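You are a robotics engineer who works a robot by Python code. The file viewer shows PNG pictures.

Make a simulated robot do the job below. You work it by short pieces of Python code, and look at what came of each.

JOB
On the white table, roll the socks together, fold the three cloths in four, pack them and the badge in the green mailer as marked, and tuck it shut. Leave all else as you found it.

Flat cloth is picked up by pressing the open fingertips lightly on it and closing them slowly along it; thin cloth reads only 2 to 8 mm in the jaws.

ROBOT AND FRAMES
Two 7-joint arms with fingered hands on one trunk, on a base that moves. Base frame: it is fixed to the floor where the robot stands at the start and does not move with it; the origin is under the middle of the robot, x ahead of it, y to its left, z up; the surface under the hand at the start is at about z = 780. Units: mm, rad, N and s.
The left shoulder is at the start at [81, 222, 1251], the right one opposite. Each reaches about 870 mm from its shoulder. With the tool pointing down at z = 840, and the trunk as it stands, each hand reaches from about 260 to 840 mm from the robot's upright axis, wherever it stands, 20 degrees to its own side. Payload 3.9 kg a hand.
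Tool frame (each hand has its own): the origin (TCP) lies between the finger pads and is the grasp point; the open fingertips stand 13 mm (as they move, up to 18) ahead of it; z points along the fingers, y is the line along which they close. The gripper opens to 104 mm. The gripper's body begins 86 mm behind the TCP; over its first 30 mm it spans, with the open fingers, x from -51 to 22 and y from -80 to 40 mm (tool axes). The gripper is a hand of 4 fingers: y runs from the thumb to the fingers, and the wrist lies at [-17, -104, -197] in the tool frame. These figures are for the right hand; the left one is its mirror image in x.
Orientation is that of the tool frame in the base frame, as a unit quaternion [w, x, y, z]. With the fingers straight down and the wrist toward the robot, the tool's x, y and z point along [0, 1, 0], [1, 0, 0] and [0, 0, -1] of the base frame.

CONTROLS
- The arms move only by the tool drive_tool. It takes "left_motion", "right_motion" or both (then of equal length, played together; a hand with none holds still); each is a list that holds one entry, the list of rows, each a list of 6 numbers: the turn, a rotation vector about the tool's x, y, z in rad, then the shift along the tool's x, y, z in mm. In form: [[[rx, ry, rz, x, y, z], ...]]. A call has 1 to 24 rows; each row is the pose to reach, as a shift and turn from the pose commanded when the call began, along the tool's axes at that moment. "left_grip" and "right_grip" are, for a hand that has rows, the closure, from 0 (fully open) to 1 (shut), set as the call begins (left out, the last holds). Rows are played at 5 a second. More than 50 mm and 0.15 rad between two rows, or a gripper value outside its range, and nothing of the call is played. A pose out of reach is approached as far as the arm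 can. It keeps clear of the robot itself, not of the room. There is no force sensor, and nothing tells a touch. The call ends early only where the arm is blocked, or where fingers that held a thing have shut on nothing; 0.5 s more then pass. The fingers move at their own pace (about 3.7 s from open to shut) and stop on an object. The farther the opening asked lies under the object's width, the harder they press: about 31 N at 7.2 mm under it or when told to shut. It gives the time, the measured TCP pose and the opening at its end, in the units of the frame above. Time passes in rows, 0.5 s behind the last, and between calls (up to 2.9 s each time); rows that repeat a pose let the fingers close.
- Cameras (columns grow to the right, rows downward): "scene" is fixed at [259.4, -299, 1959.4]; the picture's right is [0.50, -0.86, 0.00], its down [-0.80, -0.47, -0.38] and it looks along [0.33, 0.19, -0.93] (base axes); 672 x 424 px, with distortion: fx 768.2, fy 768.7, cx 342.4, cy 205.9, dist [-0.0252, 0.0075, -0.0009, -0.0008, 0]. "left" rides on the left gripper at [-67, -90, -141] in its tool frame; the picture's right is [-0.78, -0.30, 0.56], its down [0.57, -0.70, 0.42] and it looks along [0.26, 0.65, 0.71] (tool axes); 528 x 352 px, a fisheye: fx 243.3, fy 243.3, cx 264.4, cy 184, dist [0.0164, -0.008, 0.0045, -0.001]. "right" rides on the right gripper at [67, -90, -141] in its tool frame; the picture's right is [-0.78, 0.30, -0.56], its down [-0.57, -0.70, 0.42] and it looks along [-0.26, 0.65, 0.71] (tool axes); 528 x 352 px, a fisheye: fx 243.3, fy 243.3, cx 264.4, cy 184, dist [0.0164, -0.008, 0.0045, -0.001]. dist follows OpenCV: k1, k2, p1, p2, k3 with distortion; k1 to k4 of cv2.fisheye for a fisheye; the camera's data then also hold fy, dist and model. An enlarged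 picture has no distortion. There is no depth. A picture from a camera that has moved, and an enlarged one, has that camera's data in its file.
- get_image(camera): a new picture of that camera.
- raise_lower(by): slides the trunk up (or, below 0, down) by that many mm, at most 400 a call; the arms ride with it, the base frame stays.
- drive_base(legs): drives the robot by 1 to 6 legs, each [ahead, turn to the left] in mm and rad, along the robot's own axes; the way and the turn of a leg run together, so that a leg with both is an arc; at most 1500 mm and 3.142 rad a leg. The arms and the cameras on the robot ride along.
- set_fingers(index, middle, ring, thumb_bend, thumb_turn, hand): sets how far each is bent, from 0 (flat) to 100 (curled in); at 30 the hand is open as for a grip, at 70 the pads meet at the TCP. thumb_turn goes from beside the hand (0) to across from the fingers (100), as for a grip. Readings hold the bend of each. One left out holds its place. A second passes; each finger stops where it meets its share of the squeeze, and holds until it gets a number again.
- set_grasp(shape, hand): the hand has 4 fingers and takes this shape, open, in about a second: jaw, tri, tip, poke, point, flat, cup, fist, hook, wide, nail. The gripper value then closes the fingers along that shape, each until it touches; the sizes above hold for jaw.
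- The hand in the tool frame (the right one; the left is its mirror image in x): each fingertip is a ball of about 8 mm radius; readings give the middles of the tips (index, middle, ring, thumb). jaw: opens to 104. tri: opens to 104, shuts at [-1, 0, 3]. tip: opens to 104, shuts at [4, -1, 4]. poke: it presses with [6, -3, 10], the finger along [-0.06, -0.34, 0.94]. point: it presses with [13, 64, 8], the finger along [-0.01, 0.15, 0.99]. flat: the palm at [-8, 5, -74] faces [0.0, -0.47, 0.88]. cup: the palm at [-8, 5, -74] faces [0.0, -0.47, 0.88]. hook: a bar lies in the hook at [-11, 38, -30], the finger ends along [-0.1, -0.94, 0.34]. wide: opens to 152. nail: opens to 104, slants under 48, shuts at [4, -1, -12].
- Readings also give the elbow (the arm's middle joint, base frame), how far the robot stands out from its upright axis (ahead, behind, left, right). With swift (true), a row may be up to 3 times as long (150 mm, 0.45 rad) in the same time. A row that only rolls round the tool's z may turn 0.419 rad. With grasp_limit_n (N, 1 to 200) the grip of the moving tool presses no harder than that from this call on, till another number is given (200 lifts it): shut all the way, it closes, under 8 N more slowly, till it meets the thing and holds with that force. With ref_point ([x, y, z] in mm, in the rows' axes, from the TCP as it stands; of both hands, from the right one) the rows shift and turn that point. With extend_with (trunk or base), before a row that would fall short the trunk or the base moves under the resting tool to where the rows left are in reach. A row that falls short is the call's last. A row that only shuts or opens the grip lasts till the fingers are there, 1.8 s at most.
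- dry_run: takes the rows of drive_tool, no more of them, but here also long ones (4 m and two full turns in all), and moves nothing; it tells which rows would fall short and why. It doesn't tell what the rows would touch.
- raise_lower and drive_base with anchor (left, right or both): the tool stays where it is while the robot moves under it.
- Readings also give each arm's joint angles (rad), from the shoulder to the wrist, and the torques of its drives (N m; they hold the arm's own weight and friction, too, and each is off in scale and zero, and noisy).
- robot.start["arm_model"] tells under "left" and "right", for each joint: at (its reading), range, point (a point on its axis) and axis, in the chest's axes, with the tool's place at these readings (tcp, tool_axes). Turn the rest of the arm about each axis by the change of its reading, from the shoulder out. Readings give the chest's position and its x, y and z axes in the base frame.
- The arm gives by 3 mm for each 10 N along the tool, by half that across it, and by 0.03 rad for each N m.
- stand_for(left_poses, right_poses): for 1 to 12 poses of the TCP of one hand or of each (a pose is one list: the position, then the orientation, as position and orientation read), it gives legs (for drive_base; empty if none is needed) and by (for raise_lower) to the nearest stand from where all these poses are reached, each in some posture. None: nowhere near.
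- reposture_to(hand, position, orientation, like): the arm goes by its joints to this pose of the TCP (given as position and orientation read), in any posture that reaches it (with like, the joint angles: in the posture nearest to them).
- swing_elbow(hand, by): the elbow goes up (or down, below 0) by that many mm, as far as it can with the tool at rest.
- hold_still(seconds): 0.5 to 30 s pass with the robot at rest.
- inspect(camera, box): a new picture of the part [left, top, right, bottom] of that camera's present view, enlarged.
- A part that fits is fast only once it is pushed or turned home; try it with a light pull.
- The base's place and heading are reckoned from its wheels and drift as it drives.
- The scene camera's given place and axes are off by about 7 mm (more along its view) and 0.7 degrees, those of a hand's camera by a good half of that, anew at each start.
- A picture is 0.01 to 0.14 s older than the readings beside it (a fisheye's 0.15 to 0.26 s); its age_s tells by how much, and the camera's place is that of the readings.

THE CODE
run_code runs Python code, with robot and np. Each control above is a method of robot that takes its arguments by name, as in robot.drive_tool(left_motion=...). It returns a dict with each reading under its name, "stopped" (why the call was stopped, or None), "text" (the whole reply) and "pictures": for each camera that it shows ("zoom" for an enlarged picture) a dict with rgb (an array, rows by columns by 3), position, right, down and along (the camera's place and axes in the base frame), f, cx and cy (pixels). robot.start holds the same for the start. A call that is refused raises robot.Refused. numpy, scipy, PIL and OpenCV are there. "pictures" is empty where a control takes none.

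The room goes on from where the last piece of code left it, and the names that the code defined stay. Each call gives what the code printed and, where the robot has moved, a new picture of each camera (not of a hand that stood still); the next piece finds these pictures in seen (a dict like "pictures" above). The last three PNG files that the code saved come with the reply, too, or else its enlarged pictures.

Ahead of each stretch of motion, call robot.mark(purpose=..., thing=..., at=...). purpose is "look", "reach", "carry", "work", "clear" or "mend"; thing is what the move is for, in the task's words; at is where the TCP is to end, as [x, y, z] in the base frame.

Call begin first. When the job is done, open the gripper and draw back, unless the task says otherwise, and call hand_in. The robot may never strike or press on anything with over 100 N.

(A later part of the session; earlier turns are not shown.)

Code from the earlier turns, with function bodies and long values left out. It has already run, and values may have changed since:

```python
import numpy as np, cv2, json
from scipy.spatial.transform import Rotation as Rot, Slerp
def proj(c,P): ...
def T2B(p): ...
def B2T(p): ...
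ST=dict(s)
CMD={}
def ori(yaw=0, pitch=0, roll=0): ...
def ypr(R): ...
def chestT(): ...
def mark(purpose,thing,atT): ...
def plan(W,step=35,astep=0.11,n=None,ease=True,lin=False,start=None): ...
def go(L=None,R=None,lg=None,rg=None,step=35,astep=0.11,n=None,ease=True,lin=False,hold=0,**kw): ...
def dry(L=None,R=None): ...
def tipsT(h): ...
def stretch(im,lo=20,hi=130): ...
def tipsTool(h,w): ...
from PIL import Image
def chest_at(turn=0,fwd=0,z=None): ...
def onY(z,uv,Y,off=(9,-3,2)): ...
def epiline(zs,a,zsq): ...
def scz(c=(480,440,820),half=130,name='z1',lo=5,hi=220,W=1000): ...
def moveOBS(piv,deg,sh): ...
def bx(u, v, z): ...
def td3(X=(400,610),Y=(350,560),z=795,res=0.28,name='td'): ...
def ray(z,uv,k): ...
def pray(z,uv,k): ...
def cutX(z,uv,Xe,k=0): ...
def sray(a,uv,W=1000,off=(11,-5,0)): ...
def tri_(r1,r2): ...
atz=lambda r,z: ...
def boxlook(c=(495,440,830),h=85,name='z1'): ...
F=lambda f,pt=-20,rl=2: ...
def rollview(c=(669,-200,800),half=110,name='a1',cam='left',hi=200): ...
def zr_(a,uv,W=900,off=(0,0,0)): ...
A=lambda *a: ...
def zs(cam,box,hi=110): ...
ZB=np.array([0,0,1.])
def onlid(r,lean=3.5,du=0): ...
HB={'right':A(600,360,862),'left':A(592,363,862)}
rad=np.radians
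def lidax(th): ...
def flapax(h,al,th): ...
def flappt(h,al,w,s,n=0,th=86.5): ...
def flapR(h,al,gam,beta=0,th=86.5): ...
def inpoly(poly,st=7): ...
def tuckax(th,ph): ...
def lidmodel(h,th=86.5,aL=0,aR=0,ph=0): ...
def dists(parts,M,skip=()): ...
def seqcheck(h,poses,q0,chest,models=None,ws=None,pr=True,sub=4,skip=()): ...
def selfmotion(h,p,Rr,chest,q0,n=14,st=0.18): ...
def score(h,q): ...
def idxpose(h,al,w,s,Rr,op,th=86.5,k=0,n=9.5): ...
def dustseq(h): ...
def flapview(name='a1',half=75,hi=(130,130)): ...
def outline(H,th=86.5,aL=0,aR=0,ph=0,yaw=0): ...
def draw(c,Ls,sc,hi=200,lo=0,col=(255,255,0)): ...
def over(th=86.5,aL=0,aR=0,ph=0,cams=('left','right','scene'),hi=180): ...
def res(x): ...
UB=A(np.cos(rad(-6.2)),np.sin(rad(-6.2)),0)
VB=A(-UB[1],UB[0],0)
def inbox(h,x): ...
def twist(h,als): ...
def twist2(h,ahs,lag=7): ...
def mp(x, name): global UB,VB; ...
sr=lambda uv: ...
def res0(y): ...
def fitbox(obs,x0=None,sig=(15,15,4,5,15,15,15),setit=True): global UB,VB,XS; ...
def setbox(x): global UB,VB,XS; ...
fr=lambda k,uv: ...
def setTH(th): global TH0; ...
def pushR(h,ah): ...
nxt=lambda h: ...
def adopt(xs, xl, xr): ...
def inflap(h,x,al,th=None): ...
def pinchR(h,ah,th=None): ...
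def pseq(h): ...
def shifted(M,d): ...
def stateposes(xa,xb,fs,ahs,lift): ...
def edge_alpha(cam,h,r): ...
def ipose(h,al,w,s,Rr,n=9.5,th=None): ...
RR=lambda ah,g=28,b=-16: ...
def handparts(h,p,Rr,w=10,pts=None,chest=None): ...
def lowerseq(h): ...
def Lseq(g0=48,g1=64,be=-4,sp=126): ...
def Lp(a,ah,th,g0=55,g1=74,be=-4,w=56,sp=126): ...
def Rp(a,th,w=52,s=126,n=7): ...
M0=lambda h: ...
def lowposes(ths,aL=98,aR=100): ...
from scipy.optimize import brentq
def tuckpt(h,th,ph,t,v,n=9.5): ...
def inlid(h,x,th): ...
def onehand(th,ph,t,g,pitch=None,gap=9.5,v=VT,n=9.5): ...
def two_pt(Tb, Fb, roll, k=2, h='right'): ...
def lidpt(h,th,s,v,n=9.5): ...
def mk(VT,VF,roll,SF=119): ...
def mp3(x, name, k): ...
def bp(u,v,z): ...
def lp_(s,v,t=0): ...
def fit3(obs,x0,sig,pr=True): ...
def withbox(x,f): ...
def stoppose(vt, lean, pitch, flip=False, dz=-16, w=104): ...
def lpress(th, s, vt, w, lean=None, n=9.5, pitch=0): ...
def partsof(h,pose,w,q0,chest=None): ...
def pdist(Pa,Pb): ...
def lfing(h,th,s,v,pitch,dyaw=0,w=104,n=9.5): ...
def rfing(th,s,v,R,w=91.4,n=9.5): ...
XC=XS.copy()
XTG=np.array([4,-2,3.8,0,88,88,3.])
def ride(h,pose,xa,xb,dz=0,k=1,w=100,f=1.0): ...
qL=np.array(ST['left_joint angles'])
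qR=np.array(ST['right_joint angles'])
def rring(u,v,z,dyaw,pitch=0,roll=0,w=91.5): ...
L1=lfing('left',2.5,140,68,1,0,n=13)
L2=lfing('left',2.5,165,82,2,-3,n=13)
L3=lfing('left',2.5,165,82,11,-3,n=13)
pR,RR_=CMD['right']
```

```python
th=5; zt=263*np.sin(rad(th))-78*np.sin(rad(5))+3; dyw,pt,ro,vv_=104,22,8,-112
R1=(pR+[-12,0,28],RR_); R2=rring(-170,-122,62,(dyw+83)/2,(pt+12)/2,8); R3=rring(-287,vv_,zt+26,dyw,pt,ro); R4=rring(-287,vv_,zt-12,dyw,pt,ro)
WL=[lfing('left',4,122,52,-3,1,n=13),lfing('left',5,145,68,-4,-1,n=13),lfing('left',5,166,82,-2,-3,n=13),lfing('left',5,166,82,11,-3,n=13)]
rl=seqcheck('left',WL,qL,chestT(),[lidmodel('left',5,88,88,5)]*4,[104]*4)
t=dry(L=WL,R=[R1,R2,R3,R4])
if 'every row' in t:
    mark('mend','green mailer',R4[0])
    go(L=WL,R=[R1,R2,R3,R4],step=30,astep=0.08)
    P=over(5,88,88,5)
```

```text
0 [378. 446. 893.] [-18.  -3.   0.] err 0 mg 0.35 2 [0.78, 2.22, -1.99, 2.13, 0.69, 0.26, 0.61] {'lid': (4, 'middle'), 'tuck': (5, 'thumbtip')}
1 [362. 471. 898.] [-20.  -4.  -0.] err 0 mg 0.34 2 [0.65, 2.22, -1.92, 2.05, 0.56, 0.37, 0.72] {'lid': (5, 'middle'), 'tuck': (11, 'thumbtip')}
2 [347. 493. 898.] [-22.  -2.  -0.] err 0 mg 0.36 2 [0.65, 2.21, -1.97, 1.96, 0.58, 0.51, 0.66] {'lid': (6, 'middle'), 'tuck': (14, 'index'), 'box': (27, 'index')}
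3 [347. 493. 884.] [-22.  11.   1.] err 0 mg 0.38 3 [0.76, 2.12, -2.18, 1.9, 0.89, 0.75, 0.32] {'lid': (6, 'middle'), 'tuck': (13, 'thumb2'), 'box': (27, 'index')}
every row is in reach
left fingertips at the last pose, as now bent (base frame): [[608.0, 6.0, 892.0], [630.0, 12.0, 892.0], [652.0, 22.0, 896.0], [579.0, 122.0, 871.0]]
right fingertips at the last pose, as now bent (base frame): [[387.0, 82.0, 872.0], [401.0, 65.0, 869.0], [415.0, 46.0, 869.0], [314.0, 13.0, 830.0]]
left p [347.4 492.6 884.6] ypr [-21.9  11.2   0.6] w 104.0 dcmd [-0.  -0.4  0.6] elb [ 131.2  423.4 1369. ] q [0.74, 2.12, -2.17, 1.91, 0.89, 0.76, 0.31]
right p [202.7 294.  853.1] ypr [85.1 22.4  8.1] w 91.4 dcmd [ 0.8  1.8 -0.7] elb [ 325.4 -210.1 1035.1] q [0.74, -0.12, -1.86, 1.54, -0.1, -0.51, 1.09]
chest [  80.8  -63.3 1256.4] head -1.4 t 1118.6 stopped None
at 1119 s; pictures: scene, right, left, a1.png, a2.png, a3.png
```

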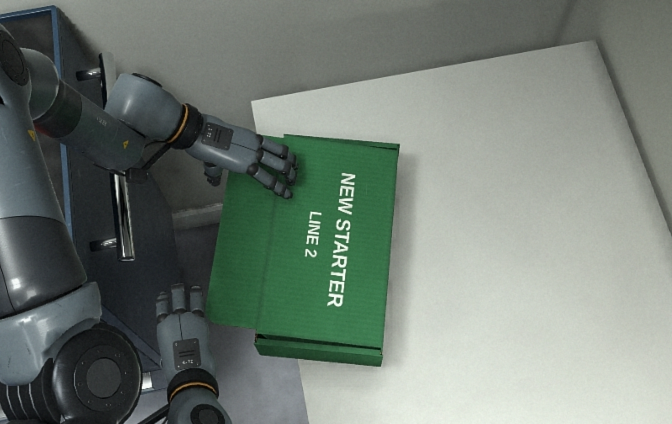

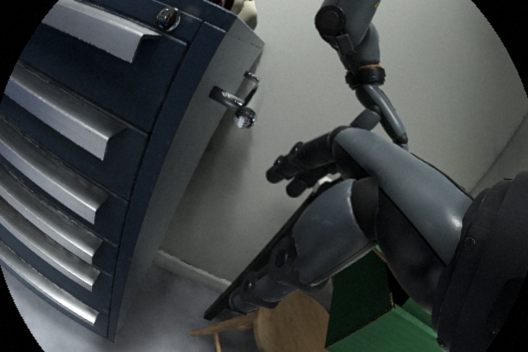

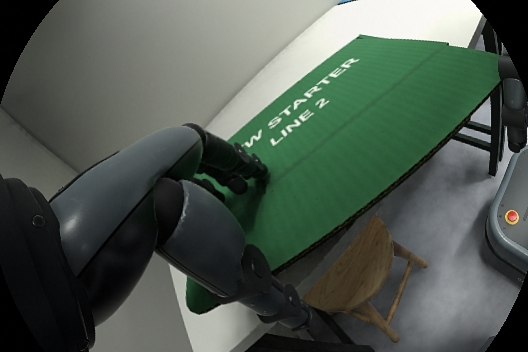

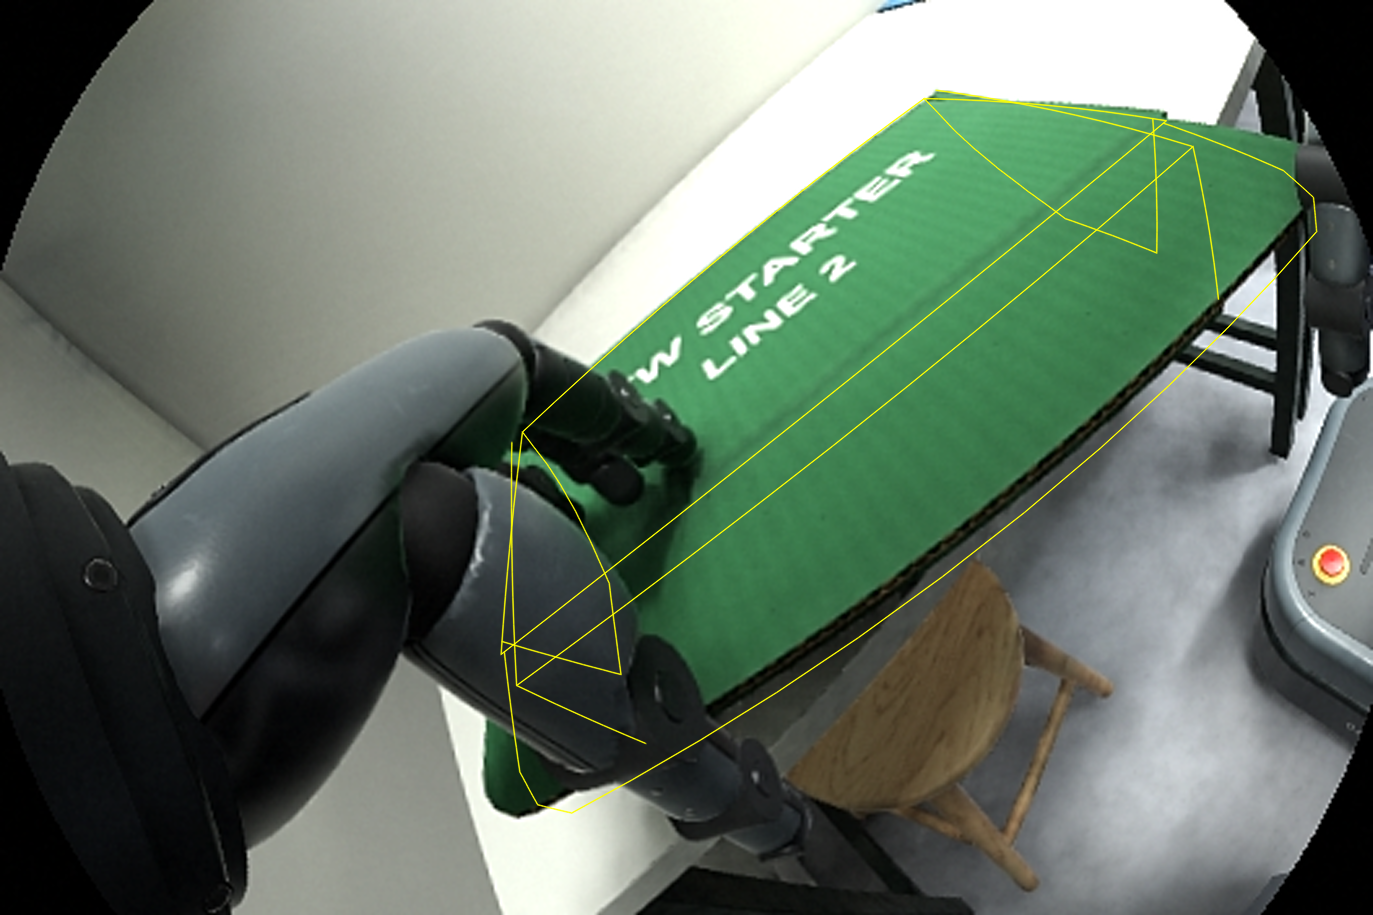

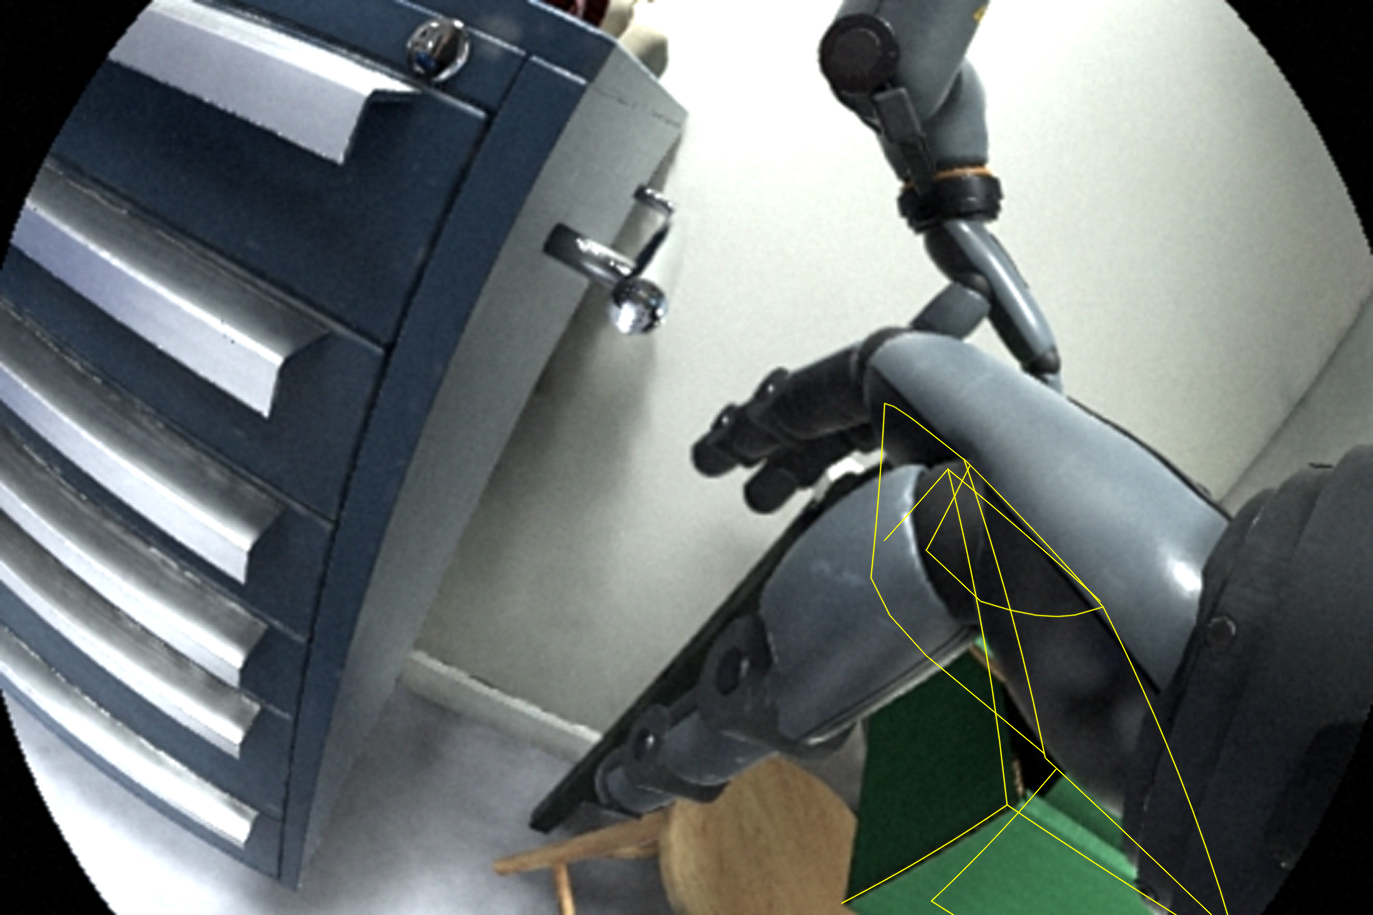

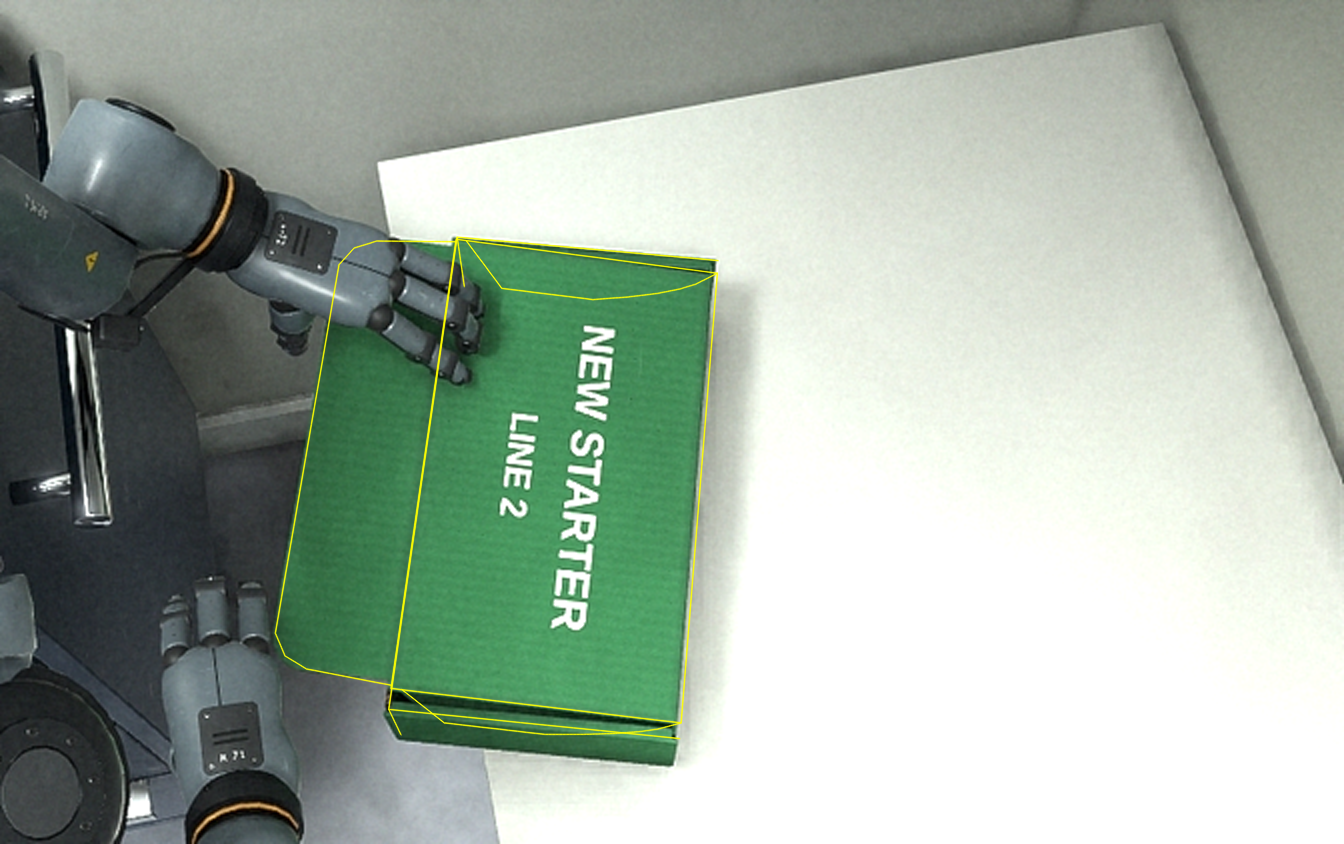

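```python
XTG=np.array([6,0,3.8,5,88,88,2.])
def mid(f): return XC+(XTG-XC)*f
WL=[withbox(mid(f),lambda:lfing('left',5,153,82,11,-3-6*f,n=13)) for f in(0,0.33,0.66,1)]
WR=[withbox(mid(f),lambda:rring(-274,-106,zt-10,dyw-22*f,pt-6*f,ro)) for f in(0,0.33,0.66,1)]
t=dry(L=WL,R=WR)
if 'every row' in t:
    mark('mend','green mailer',WR[-1][0])
    go(L=WL,R=WR,step=13)
    setbox(XTG); setTH(5); P=over(5,88,88,2)
```

```text
every row is in reach
left fingertips at the last pose, as now bent (base frame): [[606.0, -58.0, 891.0], [626.0, -46.0, 891.0], [647.0, -34.0, 895.0], [558.0, 50.0, 871.0]]
right fingertips at the last pose, as now bent (base frame): [[391.0, -37.0, 873.0], [404.0, -55.0, 871.0], [415.0, -76.0, 870.0], [308.0, -100.0, 843.0]]
left p [389.3 439.9 883.2] ypr [-11.8  11.1   1.5] w 104.0 dcmd [-0.3 -0.3  0.3] elb [ 113.9  417.2 1374. ] q [0.93, 2.2, -2.17, 2.2, 1.38, 0.44, -0.06]
right p [288.9 215.7 860.8] ypr [79.5 16.2  8.2] w 91.4 dcmd [ 0.6  1.4 -0.4] elb [ 360.9 -286.  1052. ] q [0.81, 0.17, -1.74, 1.82, 0.12, -0.62, 0.92]
chest [  80.8  -63.3 1255.7] head -1.4 t 1121.2 stopped None
at 1121 s; pictures: scene, right, left, a1.png, a2.png, a3.png
```

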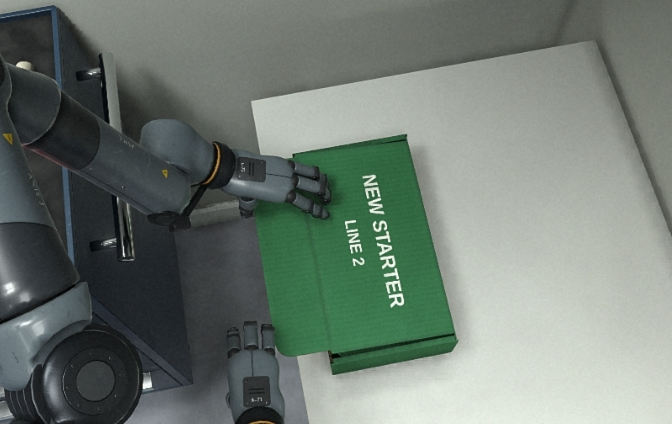

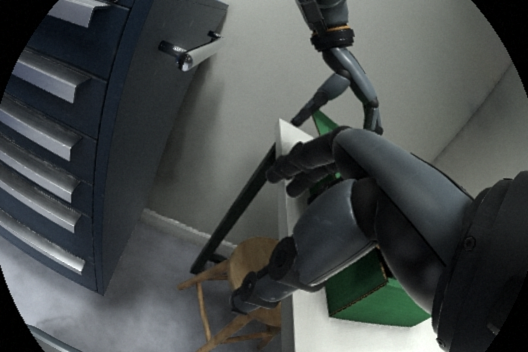

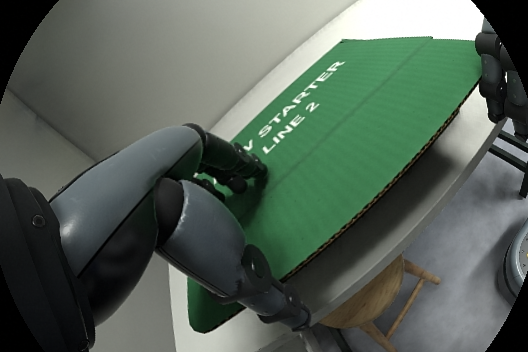

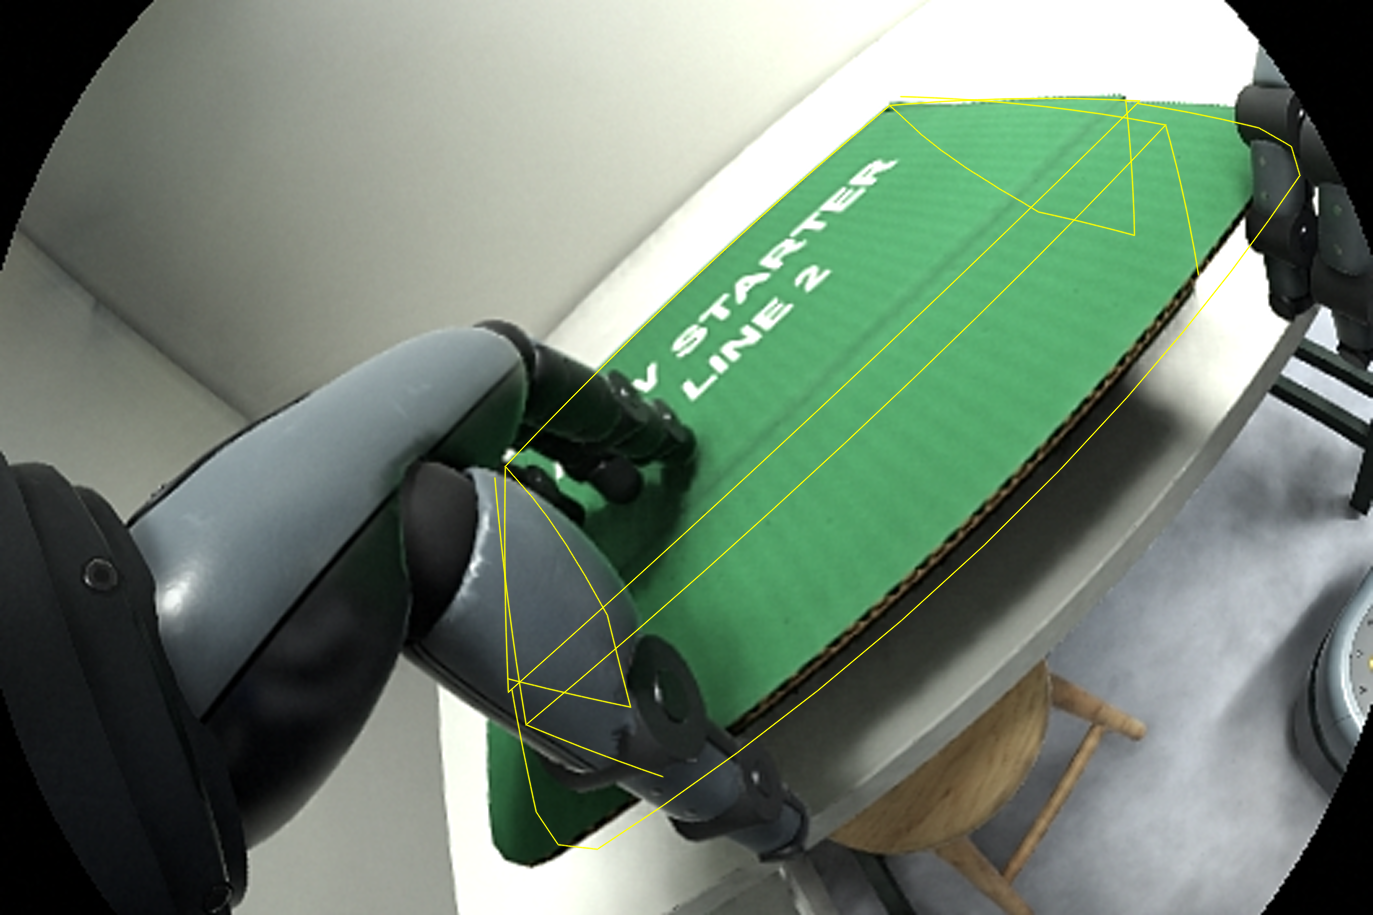

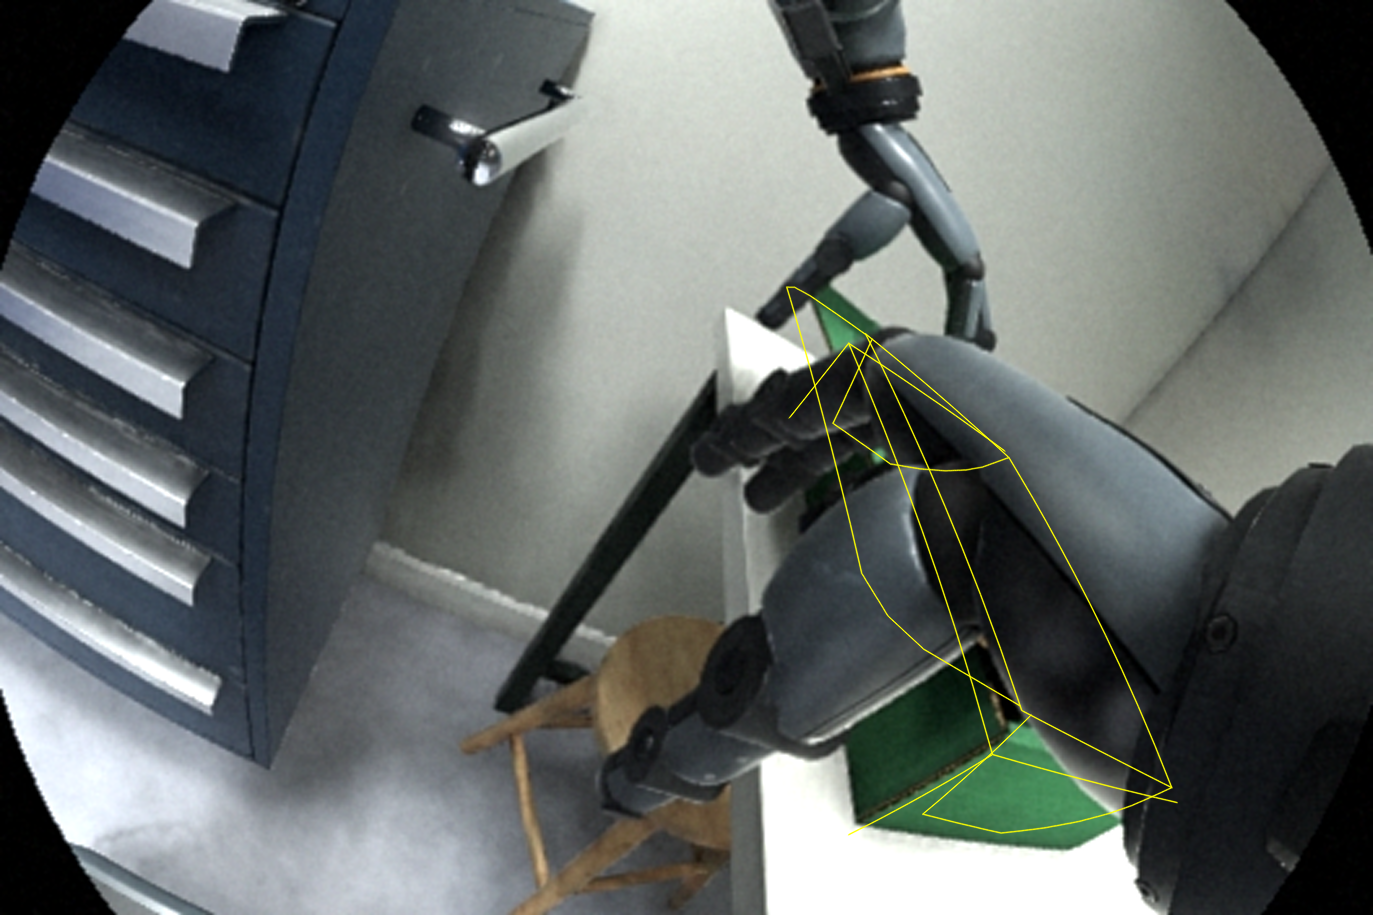

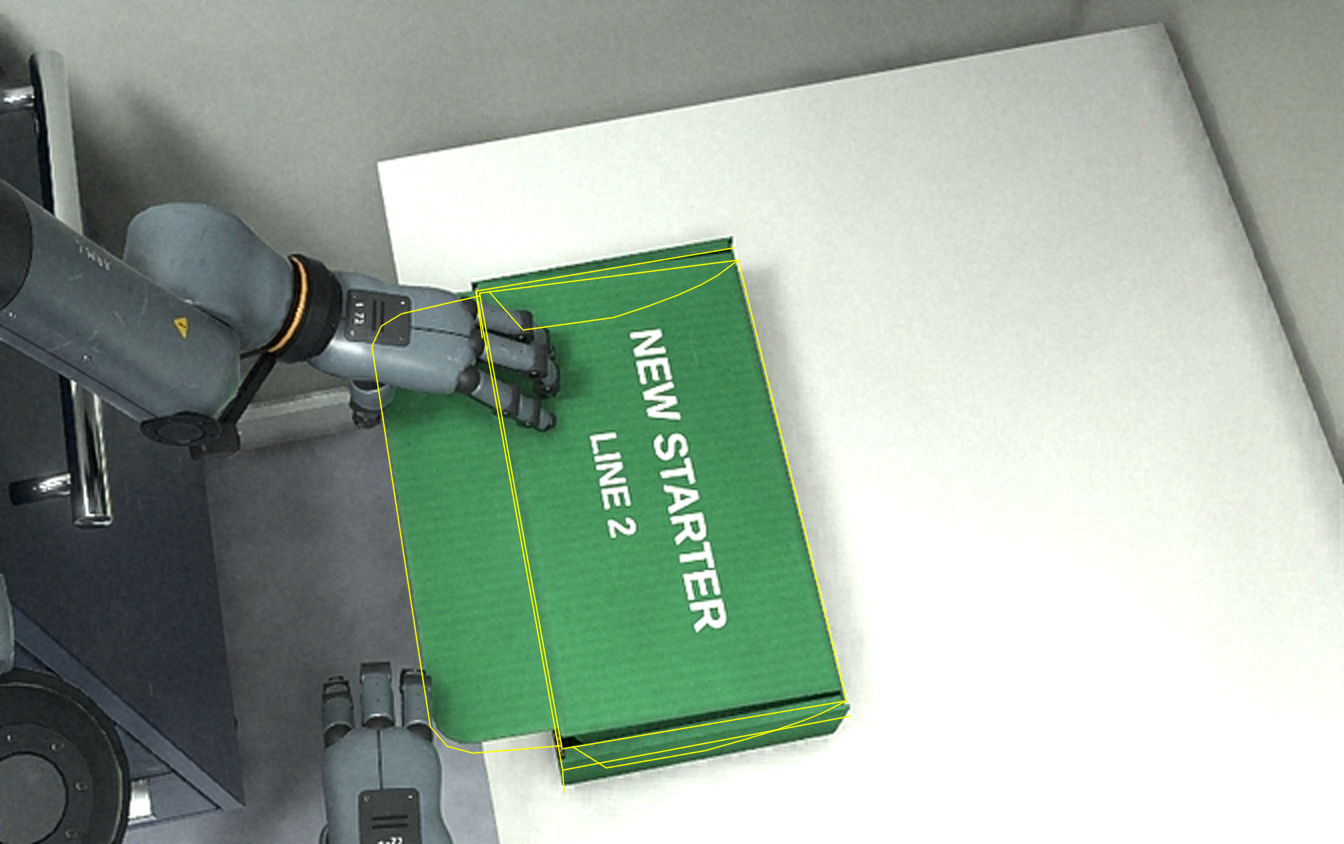

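```python
os_=[('scene',n,sr(uv)) for n,uv in [('Lwallb',(732,239)),('Lwallf',(473,283)),('Rwallb',(848,706)),('Rfootb',(835,730)),('Rfootf',(565,785))]]
x0=[6,8,3.8,5,88,88,2,0,0,0]
X3=fit3(os_+[('scene','tip',sr((393,470))),('scene','tip',sr((420,650)))],x0,(35,35,10,3,15,15,5,1e-3,1e-3,1e-3))
Zr=robot.inspect(camera='right',box=[275,50,405,150])['pictures']['zoom']; print(Zr['rgb'].shape)
# rectify on the left hand's own y-z plane
pL=B2T(np.array(ST['left_position'],float)); RL=CMD['left'][1]
def rect(c,p,R,x,y0=-90,y1=90,z0=-130,z1=30,s=6):
    yy,zz=np.meshgrid(np.arange(y0,y1,1/s),np.arange(z0,z1,1/s)); Pt=p+np.c_[np.full(yy.size,x),yy.ravel(),zz.ravel()]@R.T
    uv=proj(c,T2B(Pt)).astype(np.float32).reshape(*yy.shape,2)
    im=np.ascontiguousarray(cv2.remap(stretch(c['rgb'],0,200),uv[...,0],uv[...,1],cv2.INTER_CUBIC))
    for y in range(y0+10,y1,20): cv2.line(im,((y-y0)*s,0),((y-y0)*s,im.shape[0]),(255,255,0),1); cv2.putText(im,str(y),((y-y0)*s+2,14),0,0.5,(255,0,0),1)
    for z in range(z0+10,z1,20): cv2.line(im,(0,(z-z0)*s),(im.shape[1],(z-z0)*s),(255,255,0),1); cv2.putText(im,str(z),(2,(z-z0)*s-2),0,0.5,(255,0,0),1)
    for t in (tipsT('left')-p)@R: cv2.circle(im,(int((t[1]-y0)*s),int((t[2]-z0)*s)),8*s,(255,0,255),1)
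    return im
Image.fromarray(rect(Zr,pL,RL,-3)).save('a1.png')
print((B2T(np.array(Zr['position'],float))-pL)@RL)
```

```text
dx dy yaw th aL aR ph dz pitch roll [ 7.6  6.4  4.1  5.  88.  88.   2.  -0.   0.  -0. ] cost 0.8 [('s:Lwallb', 0.7), ('s:Lwallf', 0.5), ('s:Rwallb', 0.3), ('s:Rfootb', 0.6), ('s:Rfootf', 0.3), ('s:tip', 0.3), ('s:tip', 0.3)]
(528, 528, 3)
[-365.3  -78.2 -123.1]
at 1121 s; pictures: a1.png
```

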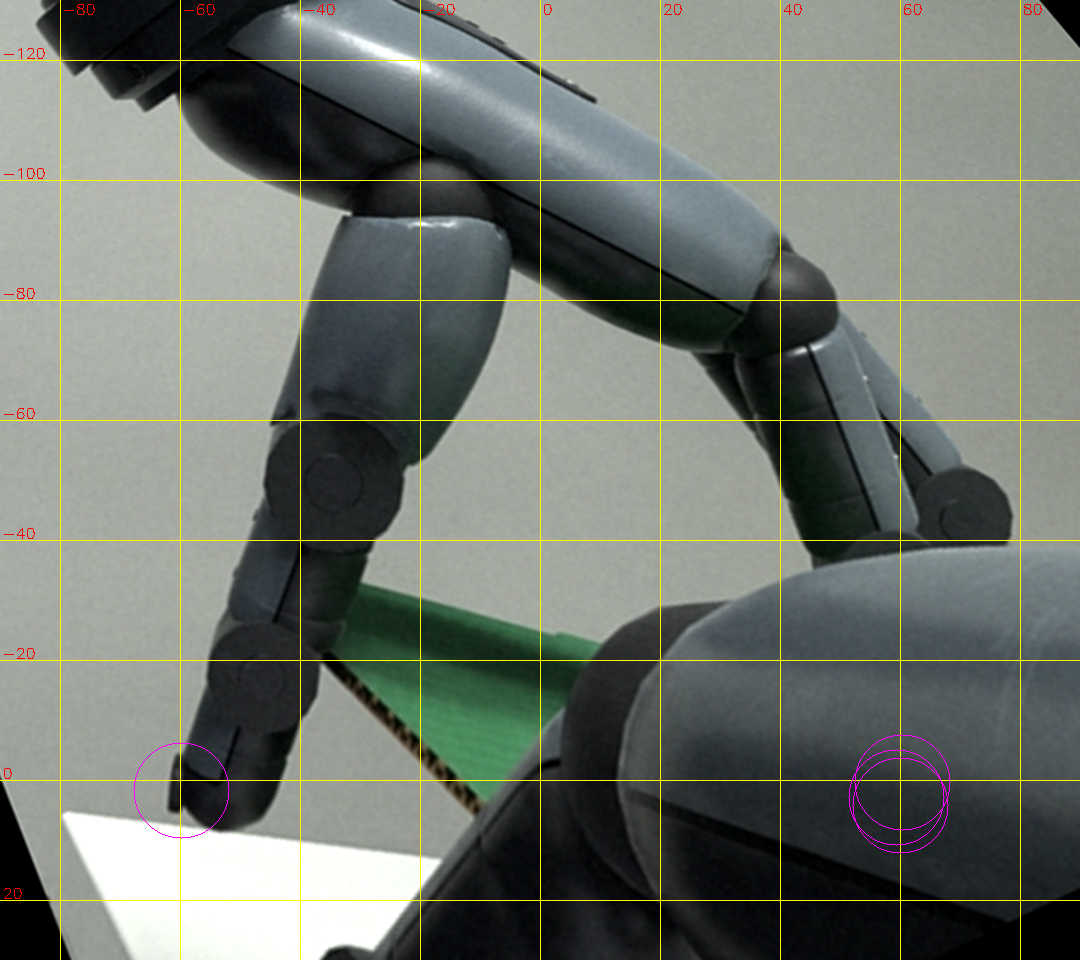

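```python
setbox([7.6,6.4,4.1,5,88,88,2]); setTH(5)
LL2,TT2,DZ2=181.5,79.5,4.0
TIP104=np.array([[12,59,3],[-11,60,4],[-35,60,0],[0,-60,1.]]); AX104=np.array([0,0.34,-0.94])
def tk(th,ph,t,v,n,h='right'):
    es,no=lidax(th); et,mt=tuckax(th,ph); return HB[h]+[0,0,DZ2]+LL2*es+v*VB+t*et+n*mt
def cgrip(th,ph,lam,vT,dyaw,roll,gap=0,tips=TIP104,ax=AX104,nn=9.8):
    yawb=np.degrees(np.arctan2(UB[1],UB[0])); es,no=lidax(th); H=HB['right']+[0,0,DZ2]
    def pose(p):
        R=Rot.from_rotvec(-VB*rad(p)).as_matrix()@ori(yawb+dyaw,0,roll)
        if lam<=0: b=tk(th,ph,TT2+lam,vT,nn)
        else:
            a=R@ax; m=np.cross(a,VB); m/=np.linalg.norm(m); m*=-np.sign(m@UB); b=tk(th,ph,TT2,vT,1.5)+8.5*m-lam*a
        return b-R@tips[3],R
    def f(p):
        q,R=pose(p); return min((q+R@t-H)@no for t in tips[:3])-9.5-gap
    p=brentq(f,-30,80); return pose(p),p
def desc(pose,th,tips=TIP104):
    es,no=lidax(th); H=HB['right']+[0,0,DZ2]; q,R=pose; tp=q+tips@R.T; a=R@AX104
    return 'thumb u,v,z',np.round([(tp[3]-H)@UB,(tp[3]-H)@VB,(tp[3]-H)[2]]).tolist(),'fing s,v,n',[np.round([(t-H)@es,(t-H)@VB,(t-H)@no]).tolist() for t in tp[:3]],'uptilt',round(np.degrees(np.arctan2(-a@UB,a[2])))
STS=[(4,2,-14),(1.5,25,-12),(2.5,42,-6),(6,58,8),(14,74,10),(24,90,10),(31,98,10),(33,107,10)]
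qR=np.array(ST['right_joint angles'])
for dyw,ro in((22,12),(32,12),(40,8)):
    print('=====',dyw,ro); W=[]
    for th,ph,lam in STS:
        o,p=cgrip(th,ph,lam,-105,dyw,ro); W.append(o); print(th,ph,lam,round(p),*desc(o,th))
    pre=(W[0][0]+[0,0,25],W[0][1])
    r=seqcheck('right',[CMD['right'],(CMD['right'][0]+[0,0,50],CMD['right'][1]),pre]+W,qR,chestT(),None,[104]*(len(W)+3))
    dry(R=[(CMD['right'][0]+[0,0,50],CMD['right'][1]),pre]+W)
```

```text
===== 22 12
4 2 -14 0 thumb u,v,z [-246.0, -105.0, 25.0] fing s,v,n [[142.0, -49.0, 15.0], [132.0, -69.0, 10.0], [123.0, -92.0, 9.0]] uptilt -23
1.5 25 -12 16 thumb u,v,z [-247.0, -105.0, -13.0] fing s,v,n [[146.0, -49.0, 12.0], [135.0, -69.0, 9.0], [126.0, -92.0, 11.0]] uptilt -7
2.5 42 -6 27 thumb u,v,z [-244.0, -105.0, -31.0] fing s,v,n [[151.0, -49.0, 10.0], [140.0, -69.0, 10.0], [131.0, -92.0, 13.0]] uptilt 4
6 58 8 49 thumb u,v,z [-235.0, -105.0, -54.0] fing s,v,n [[168.0, -49.0, 9.0], [158.0, -69.0, 14.0], [152.0, -92.0, 21.0]] uptilt 27
14 74 10 54 thumb u,v,z [-219.0, -104.0, -37.0] fing s,v,n [[165.0, -49.0, 9.0], [157.0, -69.0, 16.0], [152.0, -91.0, 24.0]] uptilt 32
24 90 10 50 thumb u,v,z [-203.0, -104.0, -11.0] fing s,v,n [[152.0, -49.0, 9.0], [144.0, -69.0, 17.0], [140.0, -91.0, 25.0]] uptilt 27
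31 98 10 42 thumb u,v,z [-193.0, -104.0, 9.0] fing s,v,n [[139.0, -49.0, 10.0], [131.0, -69.0, 17.0], [128.0, -91.0, 25.0]] uptilt 19
33 107 10 36 thumb u,v,z [-182.0, -104.0, 11.0] fing s,v,n [[121.0, -49.0, 9.0], [112.0, -69.0, 16.0], [108.0, -91.0, 24.0]] uptilt 13
0 [288. 214. 861.] [80. 16.  8.] err 0 mg 0.57 2 [0.81, 0.17, -1.74, 1.82, 0.12, -0.63, 0.92] {}
1 [288. 214. 911.] [80. 16.  8.] err 0 mg 0.56 4 [0.9, 0.18, -1.69, 1.95, 0.21, -0.72, 0.93] {}
2 [415. 285. 917.] [20. -0. 12.] err 0 mg 0.07 2 [0.76, -0.34, -1.41, 1.35, 0.08, -1.37, 1.46] {}
3 [415. 285. 892.] [20. -0. 12.] err 0 mg 0.07 2 [0.74, -0.33, -1.45, 1.3, 0.07, -1.31, 1.49] {}
4 [412. 285. 869.] [21. 15.  6.] err 0 mg 0.06 2 [0.75, -0.35, -1.66, 1.21, -0.18, -1.3, 1.66] {}
5 [411. 285. 861.] [22. 25.  1.] err 3 mg 0.03 2 [0.72, -0.37, -1.76, 1.12, -0.37, -1.31, 1.75] {}
6 [407. 286. 855.] [ 30.  45. -12.] err 38 mg 0.03 2 [0.36, -0.37, -1.71, 0.85, -1.13, -1.24, 1.74] {}
7 [418. 285. 875.] [ 33.  49. -16.] err 38 mg 0.03 2 [0.42, -0.37, -1.74, 0.86, -1.13, -1.28, 1.73] {}
8 [438. 285. 898.] [ 30.  45. -12.] err 25 mg 0.03 2 [0.64, -0.37, -1.79, 0.98, -0.81, -1.36, 1.72] {}
9 [454. 284. 913.] [26. 38. -7.] err 1 mg 0.03 2 [0.8, -0.37, -1.75, 1.08, -0.54, -1.37, 1.72] {}
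10 [469. 284. 911.] [24. 33. -3.] err 0 mg 0.05 2 [0.81, -0.35, -1.67, 1.11, -0.46, -1.31, 1.68] {}
right hand would fall short: row 4, 5, 6, 7, 8, 9, 10 (row 4: the arm would meet the robot's body; short by 22.0 mm and 0.262 rad; the last pose is in reach with the trunk moved by -250.0 mm; with extend_with the robot looks for a place from which the rows are in reach)
right fingertips at the last pose, as now bent (base frame): [[571.0, -172.0, 936.0], [562.0, -193.0, 937.0], [550.0, -213.0, 940.0], [483.0, -146.0, 878.0]]
===== 32 12
4 2 -14 0 thumb u,v,z [-246.0, -105.0, 25.0] fing s,v,n [[153.0, -32.0, 15.0], [140.0, -50.0, 10.0], [127.0, -71.0, 10.0]] uptilt -23
1.5 25 -12 17 thumb u,v,z [-247.0, -105.0, -13.0] fing s,v,n [[157.0, -32.0, 11.0], [144.0, -50.0, 10.0], [131.0, -71.0, 13.0]] uptilt -6
2.5 42 -6 30 thumb u,v,z [-244.0, -105.0, -31.0] fing s,v,n [[163.0, -32.0, 10.0], [150.0, -50.0, 11.0], [138.0, -71.0, 18.0]] uptilt 7
6 58 8 62 thumb u,v,z [-232.0, -105.0, -54.0] fing s,v,n [[190.0, -32.0, 10.0], [180.0, -50.0, 19.0], [174.0, -71.0, 31.0]] uptilt 39
Traceback (most recent call last):
  File "code563", line 25, in <module>
    o,p=cgrip(th,ph,lam,-105,dyw,ro); W.append(o); print(th,ph,lam,round(p),*desc(o,th))
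        ~~~~~^^^^^^^^^^^^^^^^^^^^^^^
  File "code563", line 16, in cgrip
    p=brentq(f,-30,80); return pose(p),p
ValueError: f(a) and f(b) must have different signs
at 1121 s; pictures: scene
```

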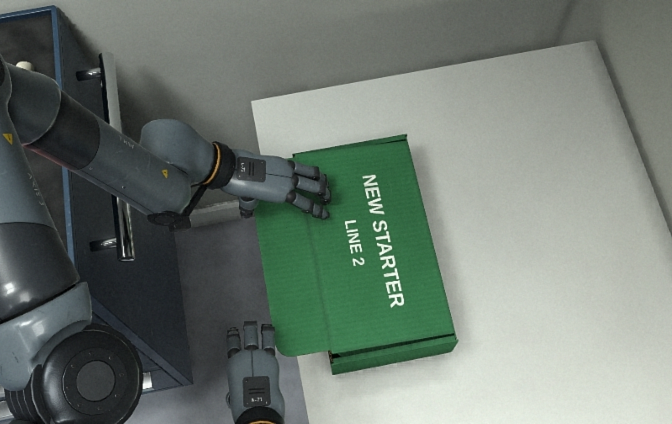

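```python
def scan(dyw,ro,vT,z,STS,tips=TIP104,gap=0):
    W=[]
    for th,ph,lam in STS:
        o,p=cgrip(th,ph,lam,vT,dyw,ro,gap=gap,tips=tips); W.append(o)
    pre=(W[0][0]+[0,0,25],W[0][1])
    r=seqcheck('right',[CMD['right'],pre]+W,qR,chest_at(z=z),None,[104]*(len(W)+2),pr=False,sub=3)
    return W,r
for dyw,ro in((10,25),(15,30),(20,25),(10,35),(20,35)):
    for z in(1255,1150):
        try:
            W,r=scan(dyw,ro,-122,z,STS); print(dyw,ro,z,'err',[round(x[0]) for x in r[2:]],'q2',[round(x[2][1],2) for x in r[2:]],'q6',round(min(x[2][5] for x in r),2),'q7',round(max(x[2][6] for x in r),2),np.round(ypr(W[4][1])))
        except Exception as e: print(dyw,ro,z,e)
print(ST['trunk travel left (down, up)'])
```

```text
10 25 1255 err [0, 0, 0, 0, 0, 0, 0, 0] q2 [np.float64(-0.23), np.float64(-0.2), np.float64(-0.2), np.float64(-0.26), np.float64(-0.24), np.float64(-0.21), np.float64(-0.2), np.float64(-0.2)] q6 -1.3 q7 2.11 [12. 44. 15.]
10 25 1150 err [0, 0, 0, 0, 0, 0, 0, 0] q2 [np.float64(-0.21), np.float64(-0.18), np.float64(-0.18), np.float64(-0.23), np.float64(-0.21), np.float64(-0.17), np.float64(-0.16), np.float64(-0.15)] q6 -1.57 q7 1.99 [12. 44. 15.]
15 30 1255 err [0, 0, 0, 0, 0, 0, 0, 0] q2 [np.float64(-0.18), np.float64(-0.15), np.float64(-0.15), np.float64(-0.19), np.float64(-0.18), np.float64(-0.15), np.float64(-0.15), np.float64(-0.15)] q6 -1.17 q7 2.08 [19. 44. 15.]
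15 30 1150 err [0, 0, 0, 0, 0, 0, 0, 0] q2 [np.float64(-0.15), np.float64(-0.12), np.float64(-0.12), np.float64(-0.16), np.float64(-0.14), np.float64(-0.11), np.float64(-0.1), np.float64(-0.1)] q6 -1.43 q7 1.93 [19. 44. 15.]
20 25 1255 err [0, 0, 0, 0, 0, 0, 0, 0] q2 [np.float64(-0.19), np.float64(-0.17), np.float64(-0.18), np.float64(-0.24), np.float64(-0.23), np.float64(-0.19), np.float64(-0.17), np.float64(-0.17)] q6 -1.22 q7 1.96 [27. 46.  3.]
20 25 1150 err [0, 0, 0, 0, 0, 0, 0, 0] q2 [np.float64(-0.16), np.float64(-0.14), np.float64(-0.15), np.float64(-0.21), np.float64(-0.2), np.float64(-0.16), np.float64(-0.13), np.float64(-0.11)] q6 -1.45 q7 1.86 [27. 46.  3.]
10 35 1255 err [0, 0, 0, 0, 0, 0, 0, 0] q2 [np.float64(-0.17), np.float64(-0.13), np.float64(-0.12), np.float64(-0.17), np.float64(-0.15), np.float64(-0.13), np.float64(-0.14), np.float64(-0.15)] q6 -1.09 q7 2.23 [12. 45. 25.]
10 35 1150 err [0, 0, 0, 0, 0, 0, 0, 0] q2 [np.float64(-0.14), np.float64(-0.1), np.float64(-0.09), np.float64(-0.12), np.float64(-0.11), np.float64(-0.09), np.float64(-0.09), np.float64(-0.08)] q6 -1.4 q7 2.03 [12. 45. 25.]
20 35 1255 err [0, 0, 0, 0, 0, 0, 0, 0] q2 [np.float64(-0.13), np.float64(-0.11), np.float64(-0.11), np.float64(-0.14), np.float64(-0.13), np.float64(-0.11), np.float64(-0.12), np.float64(-0.12)] q6 -1.03 q7 2.05 [26. 44. 14.]
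20 35 1150 err [0, 0, 0, 0, 0, 0, 0, 0] q2 [np.float64(-0.1), np.float64(-0.07), np.float64(-0.07), np.float64(-0.1), np.float64(-0.09), np.float64(-0.06), np.float64(-0.06), np.float64(-0.05)] q6 -1.29 q7 1.87 [26. 44. 14.]
[-709.0, 231.0]
at 1121 s; pictures: none, as the robot has not moved
```

```python
DYW,RO,VT_=13,32,-116
STS=[(4.5,2,-14),(1.5,25,-12),(2.5,42,-6),(6,58,8),(14,74,10),(24,90,10),(31,98,10),(33,107,10)]
W=[]
for th,ph,lam in STS:
    o,p=cgrip(th,ph,lam,VT_,DYW,RO); W.append(o); print(th,ph,lam,round(p),*desc(o,th))
pR,RR_=CMD['right']
a1=(pR-10*UB+[0,0,42],ori(74,12,11)); sl=Slerp([0,1],Rot.from_matrix([a1[1],W[0][1]]))
a2=((a1[0]+W[0][0])/2+[0,0,28],sl(0.55).as_matrix()); st=(W[0][0]+[0,0,4],Rot.from_rotvec(VB*rad(2)).as_matrix()@W[0][1]); a3=(st[0]+[-4,-2,16],sl(0.96).as_matrix())
M=lidmodel('right',6,88,88,0)
sq=plan({'right':[a1,a2,a3,st]},step=30,astep=0.12)['right']
r=seqcheck('right',sq,qR,chestT(),[M]*len(sq),[100]*len(sq),sub=1)
PLt=partsof('left',CMD['left'],104,ST['left_joint angles']); print([pdist(x[3],PLt)[0] for x in r]); print(desc(st,5))
t=dry(R=[a1,a2,a3,st]+W)
```

```text
4.5 2 -14 5 thumb u,v,z [-246.0, -116.0, 27.0] fing s,v,n [[136.0, -78.0, 30.0], [129.0, -97.0, 18.0], [122.0, -118.0, 9.0]] uptilt -25
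1.5 25 -12 20 thumb u,v,z [-247.0, -116.0, -13.0] fing s,v,n [[143.0, -78.0, 26.0], [133.0, -97.0, 16.0], [125.0, -118.0, 10.0]] uptilt -9
2.5 42 -6 30 thumb u,v,z [-244.0, -116.0, -31.0] fing s,v,n [[149.0, -78.0, 23.0], [138.0, -97.0, 15.0], [129.0, -118.0, 10.0]] uptilt 1
6 58 8 46 thumb u,v,z [-237.0, -113.0, -52.0] fing s,v,n [[163.0, -75.0, 15.0], [150.0, -93.0, 11.0], [139.0, -115.0, 9.0]] uptilt 17
14 74 10 46 thumb u,v,z [-223.0, -112.0, -35.0] fing s,v,n [[154.0, -74.0, 12.0], [140.0, -92.0, 10.0], [130.0, -114.0, 10.0]] uptilt 16
24 90 10 38 thumb u,v,z [-206.0, -112.0, -9.0] fing s,v,n [[137.0, -74.0, 11.0], [123.0, -92.0, 9.0], [112.0, -114.0, 10.0]] uptilt 9
31 98 10 31 thumb u,v,z [-196.0, -112.0, 12.0] fing s,v,n [[125.0, -74.0, 11.0], [111.0, -92.0, 10.0], [100.0, -114.0, 10.0]] uptilt 2
33 107 10 27 thumb u,v,z [-184.0, -112.0, 14.0] fing s,v,n [[109.0, -74.0, 12.0], [96.0, -92.0, 10.0], [85.0, -114.0, 9.0]] uptilt -2
0 [283. 214. 880.] [77. 15.  9.] err 0 mg 0.56 2 [0.83, 0.16, -1.72, 1.88, 0.16, -0.71, 0.95] {'tuck': (10, 'ring2')}
1 [278. 215. 904.] [73. 12. 11.] err 0 mg 0.55 2 [0.85, 0.14, -1.69, 1.94, 0.21, -0.83, 1.0] {'tuck': (21, 'ring')}
2 [283. 217. 913.] [67. 12. 14.] err 0 mg 0.54 2 [0.79, 0.14, -1.66, 1.95, 0.14, -0.9, 1.08] {'tuck': (22, 'ring')}
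3 [295. 221. 919.] [60. 12. 16.] err 0 mg 0.53 2 [0.74, 0.13, -1.63, 1.94, 0.09, -0.95, 1.15] {'tuck': (26, 'ring')}
4 [311. 227. 924.] [53. 12. 18.] err 0 mg 0.51 2 [0.69, 0.1, -1.6, 1.92, 0.04, -0.98, 1.21] {'tuck': (32, 'ring')}
5 [329. 233. 928.] [46. 11. 21.] err 0 mg 0.48 2 [0.65, 0.08, -1.56, 1.88, -0.0, -1.02, 1.28] {'tuck': (35, 'ring')}
6 [346. 239. 929.] [40. 11. 23.] err 0 mg 0.45 2 [0.61, 0.04, -1.53, 1.83, -0.05, -1.05, 1.35] {'lid': (39, 'ring'), 'tuck': (36, 'ring')}
7 [363. 245. 928.] [33. 10. 25.] err 0 mg 0.41 2 [0.58, 0.01, -1.5, 1.78, -0.09, -1.08, 1.42] {'lid': (35, 'ring'), 'tuck': (36, 'ring')}
8 [383. 251. 927.] [26.  8. 27.] err 0 mg 0.36 2 [0.55, -0.04, -1.47, 1.72, -0.14, -1.1, 1.49] {'lid': (34, 'ring'), 'tuck': (23, 'thumbtip')}
9 [401. 258. 923.] [20.  7. 29.] err 0 mg 0.32 2 [0.52, -0.09, -1.44, 1.64, -0.18, -1.12, 1.56] {'lid': (30, 'ring'), 'tuck': (16, 'thumbtip')}
10 [414. 263. 918.] [13.  5. 30.] err 0 mg 0.27 2 [0.49, -0.13, -1.42, 1.57, -0.23, -1.14, 1.65] {'lid': (23, 'ring'), 'tuck': (14, 'thumbtip')}
11 [417. 265. 902.] [11.  2. 31.] err 0 mg 0.25 2 [0.47, -0.15, -1.42, 1.52, -0.22, -1.12, 1.69] {'lid': (5, 'ring'), 'dustR': (31, 'ring2'), 'tuck': (2, 'thumbtip')}
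[122, 112, 110, 111, 117, 127, 124, 119, 115, 116, 119, 119]
('thumb u,v,z', [-246.0, -116.0, 33.0], 'fing s,v,n', [[136.0, -78.0, 31.0], [129.0, -97.0, 19.0], [123.0, -118.0, 10.0]], 'uptilt', -27)
right hand would fall short: row 8, 9 (row 8: the arm would meet the robot's body; short by 7.0 mm and 0.209 rad; another posture of the arm reaches the last pose; with extend_with the robot looks for a place from which the rows are in reach)
right fingertips at the last pose, as now bent (base frame): [[559.0, -196.0, 932.0], [551.0, -215.0, 924.0], [539.0, -235.0, 917.0], [476.0, -148.0, 880.0]]
at 1121 s; pictures: scene
```

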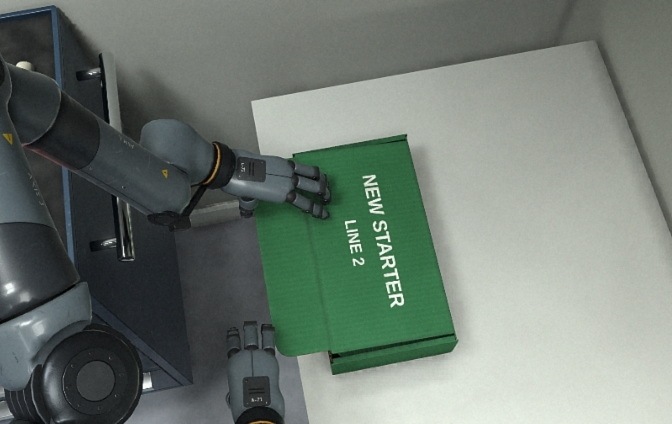

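```python
for DYW,RO in((18,38),(24,36),(22,42),(14,42)):
    W=[]; ps=[]
    for th,ph,lam in STS:
        o,p=cgrip(th,ph,lam,VT_,DYW,RO); W.append(o); ps.append((round(p),desc(o,th)[-1]))
    print('==',DYW,RO,ps); print(*desc(W[4],14)); t=dry(R=[a1,a2]+W)
```

```text
== 18 38 [(6, -28), (22, -13), (31, -3), (47, 13), (47, 13), (41, 6), (33, -1), (29, -6)]
thumb u,v,z [-223.0, -112.0, -35.0] fing s,v,n [[160.0, -65.0, 11.0], [144.0, -81.0, 9.0], [131.0, -101.0, 10.0]] uptilt 13
every row is in reach
right fingertips at the last pose, as now bent (base frame): [[562.0, -185.0, 935.0], [557.0, -206.0, 926.0], [549.0, -226.0, 918.0], [476.0, -147.0, 881.0]]
Traceback (most recent call last):
  File "code566", line 4, in <module>
    o,p=cgrip(th,ph,lam,VT_,DYW,RO); W.append(o); ps.append((round(p),desc(o,th)[-1]))
        ~~~~~^^^^^^^^^^^^^^^^^^^^^^
  File "code563", line 16, in cgrip
    p=brentq(f,-30,80); return pose(p),p
ValueError: f(a) and f(b) must have different signs
at 1121 s; pictures: scene
```

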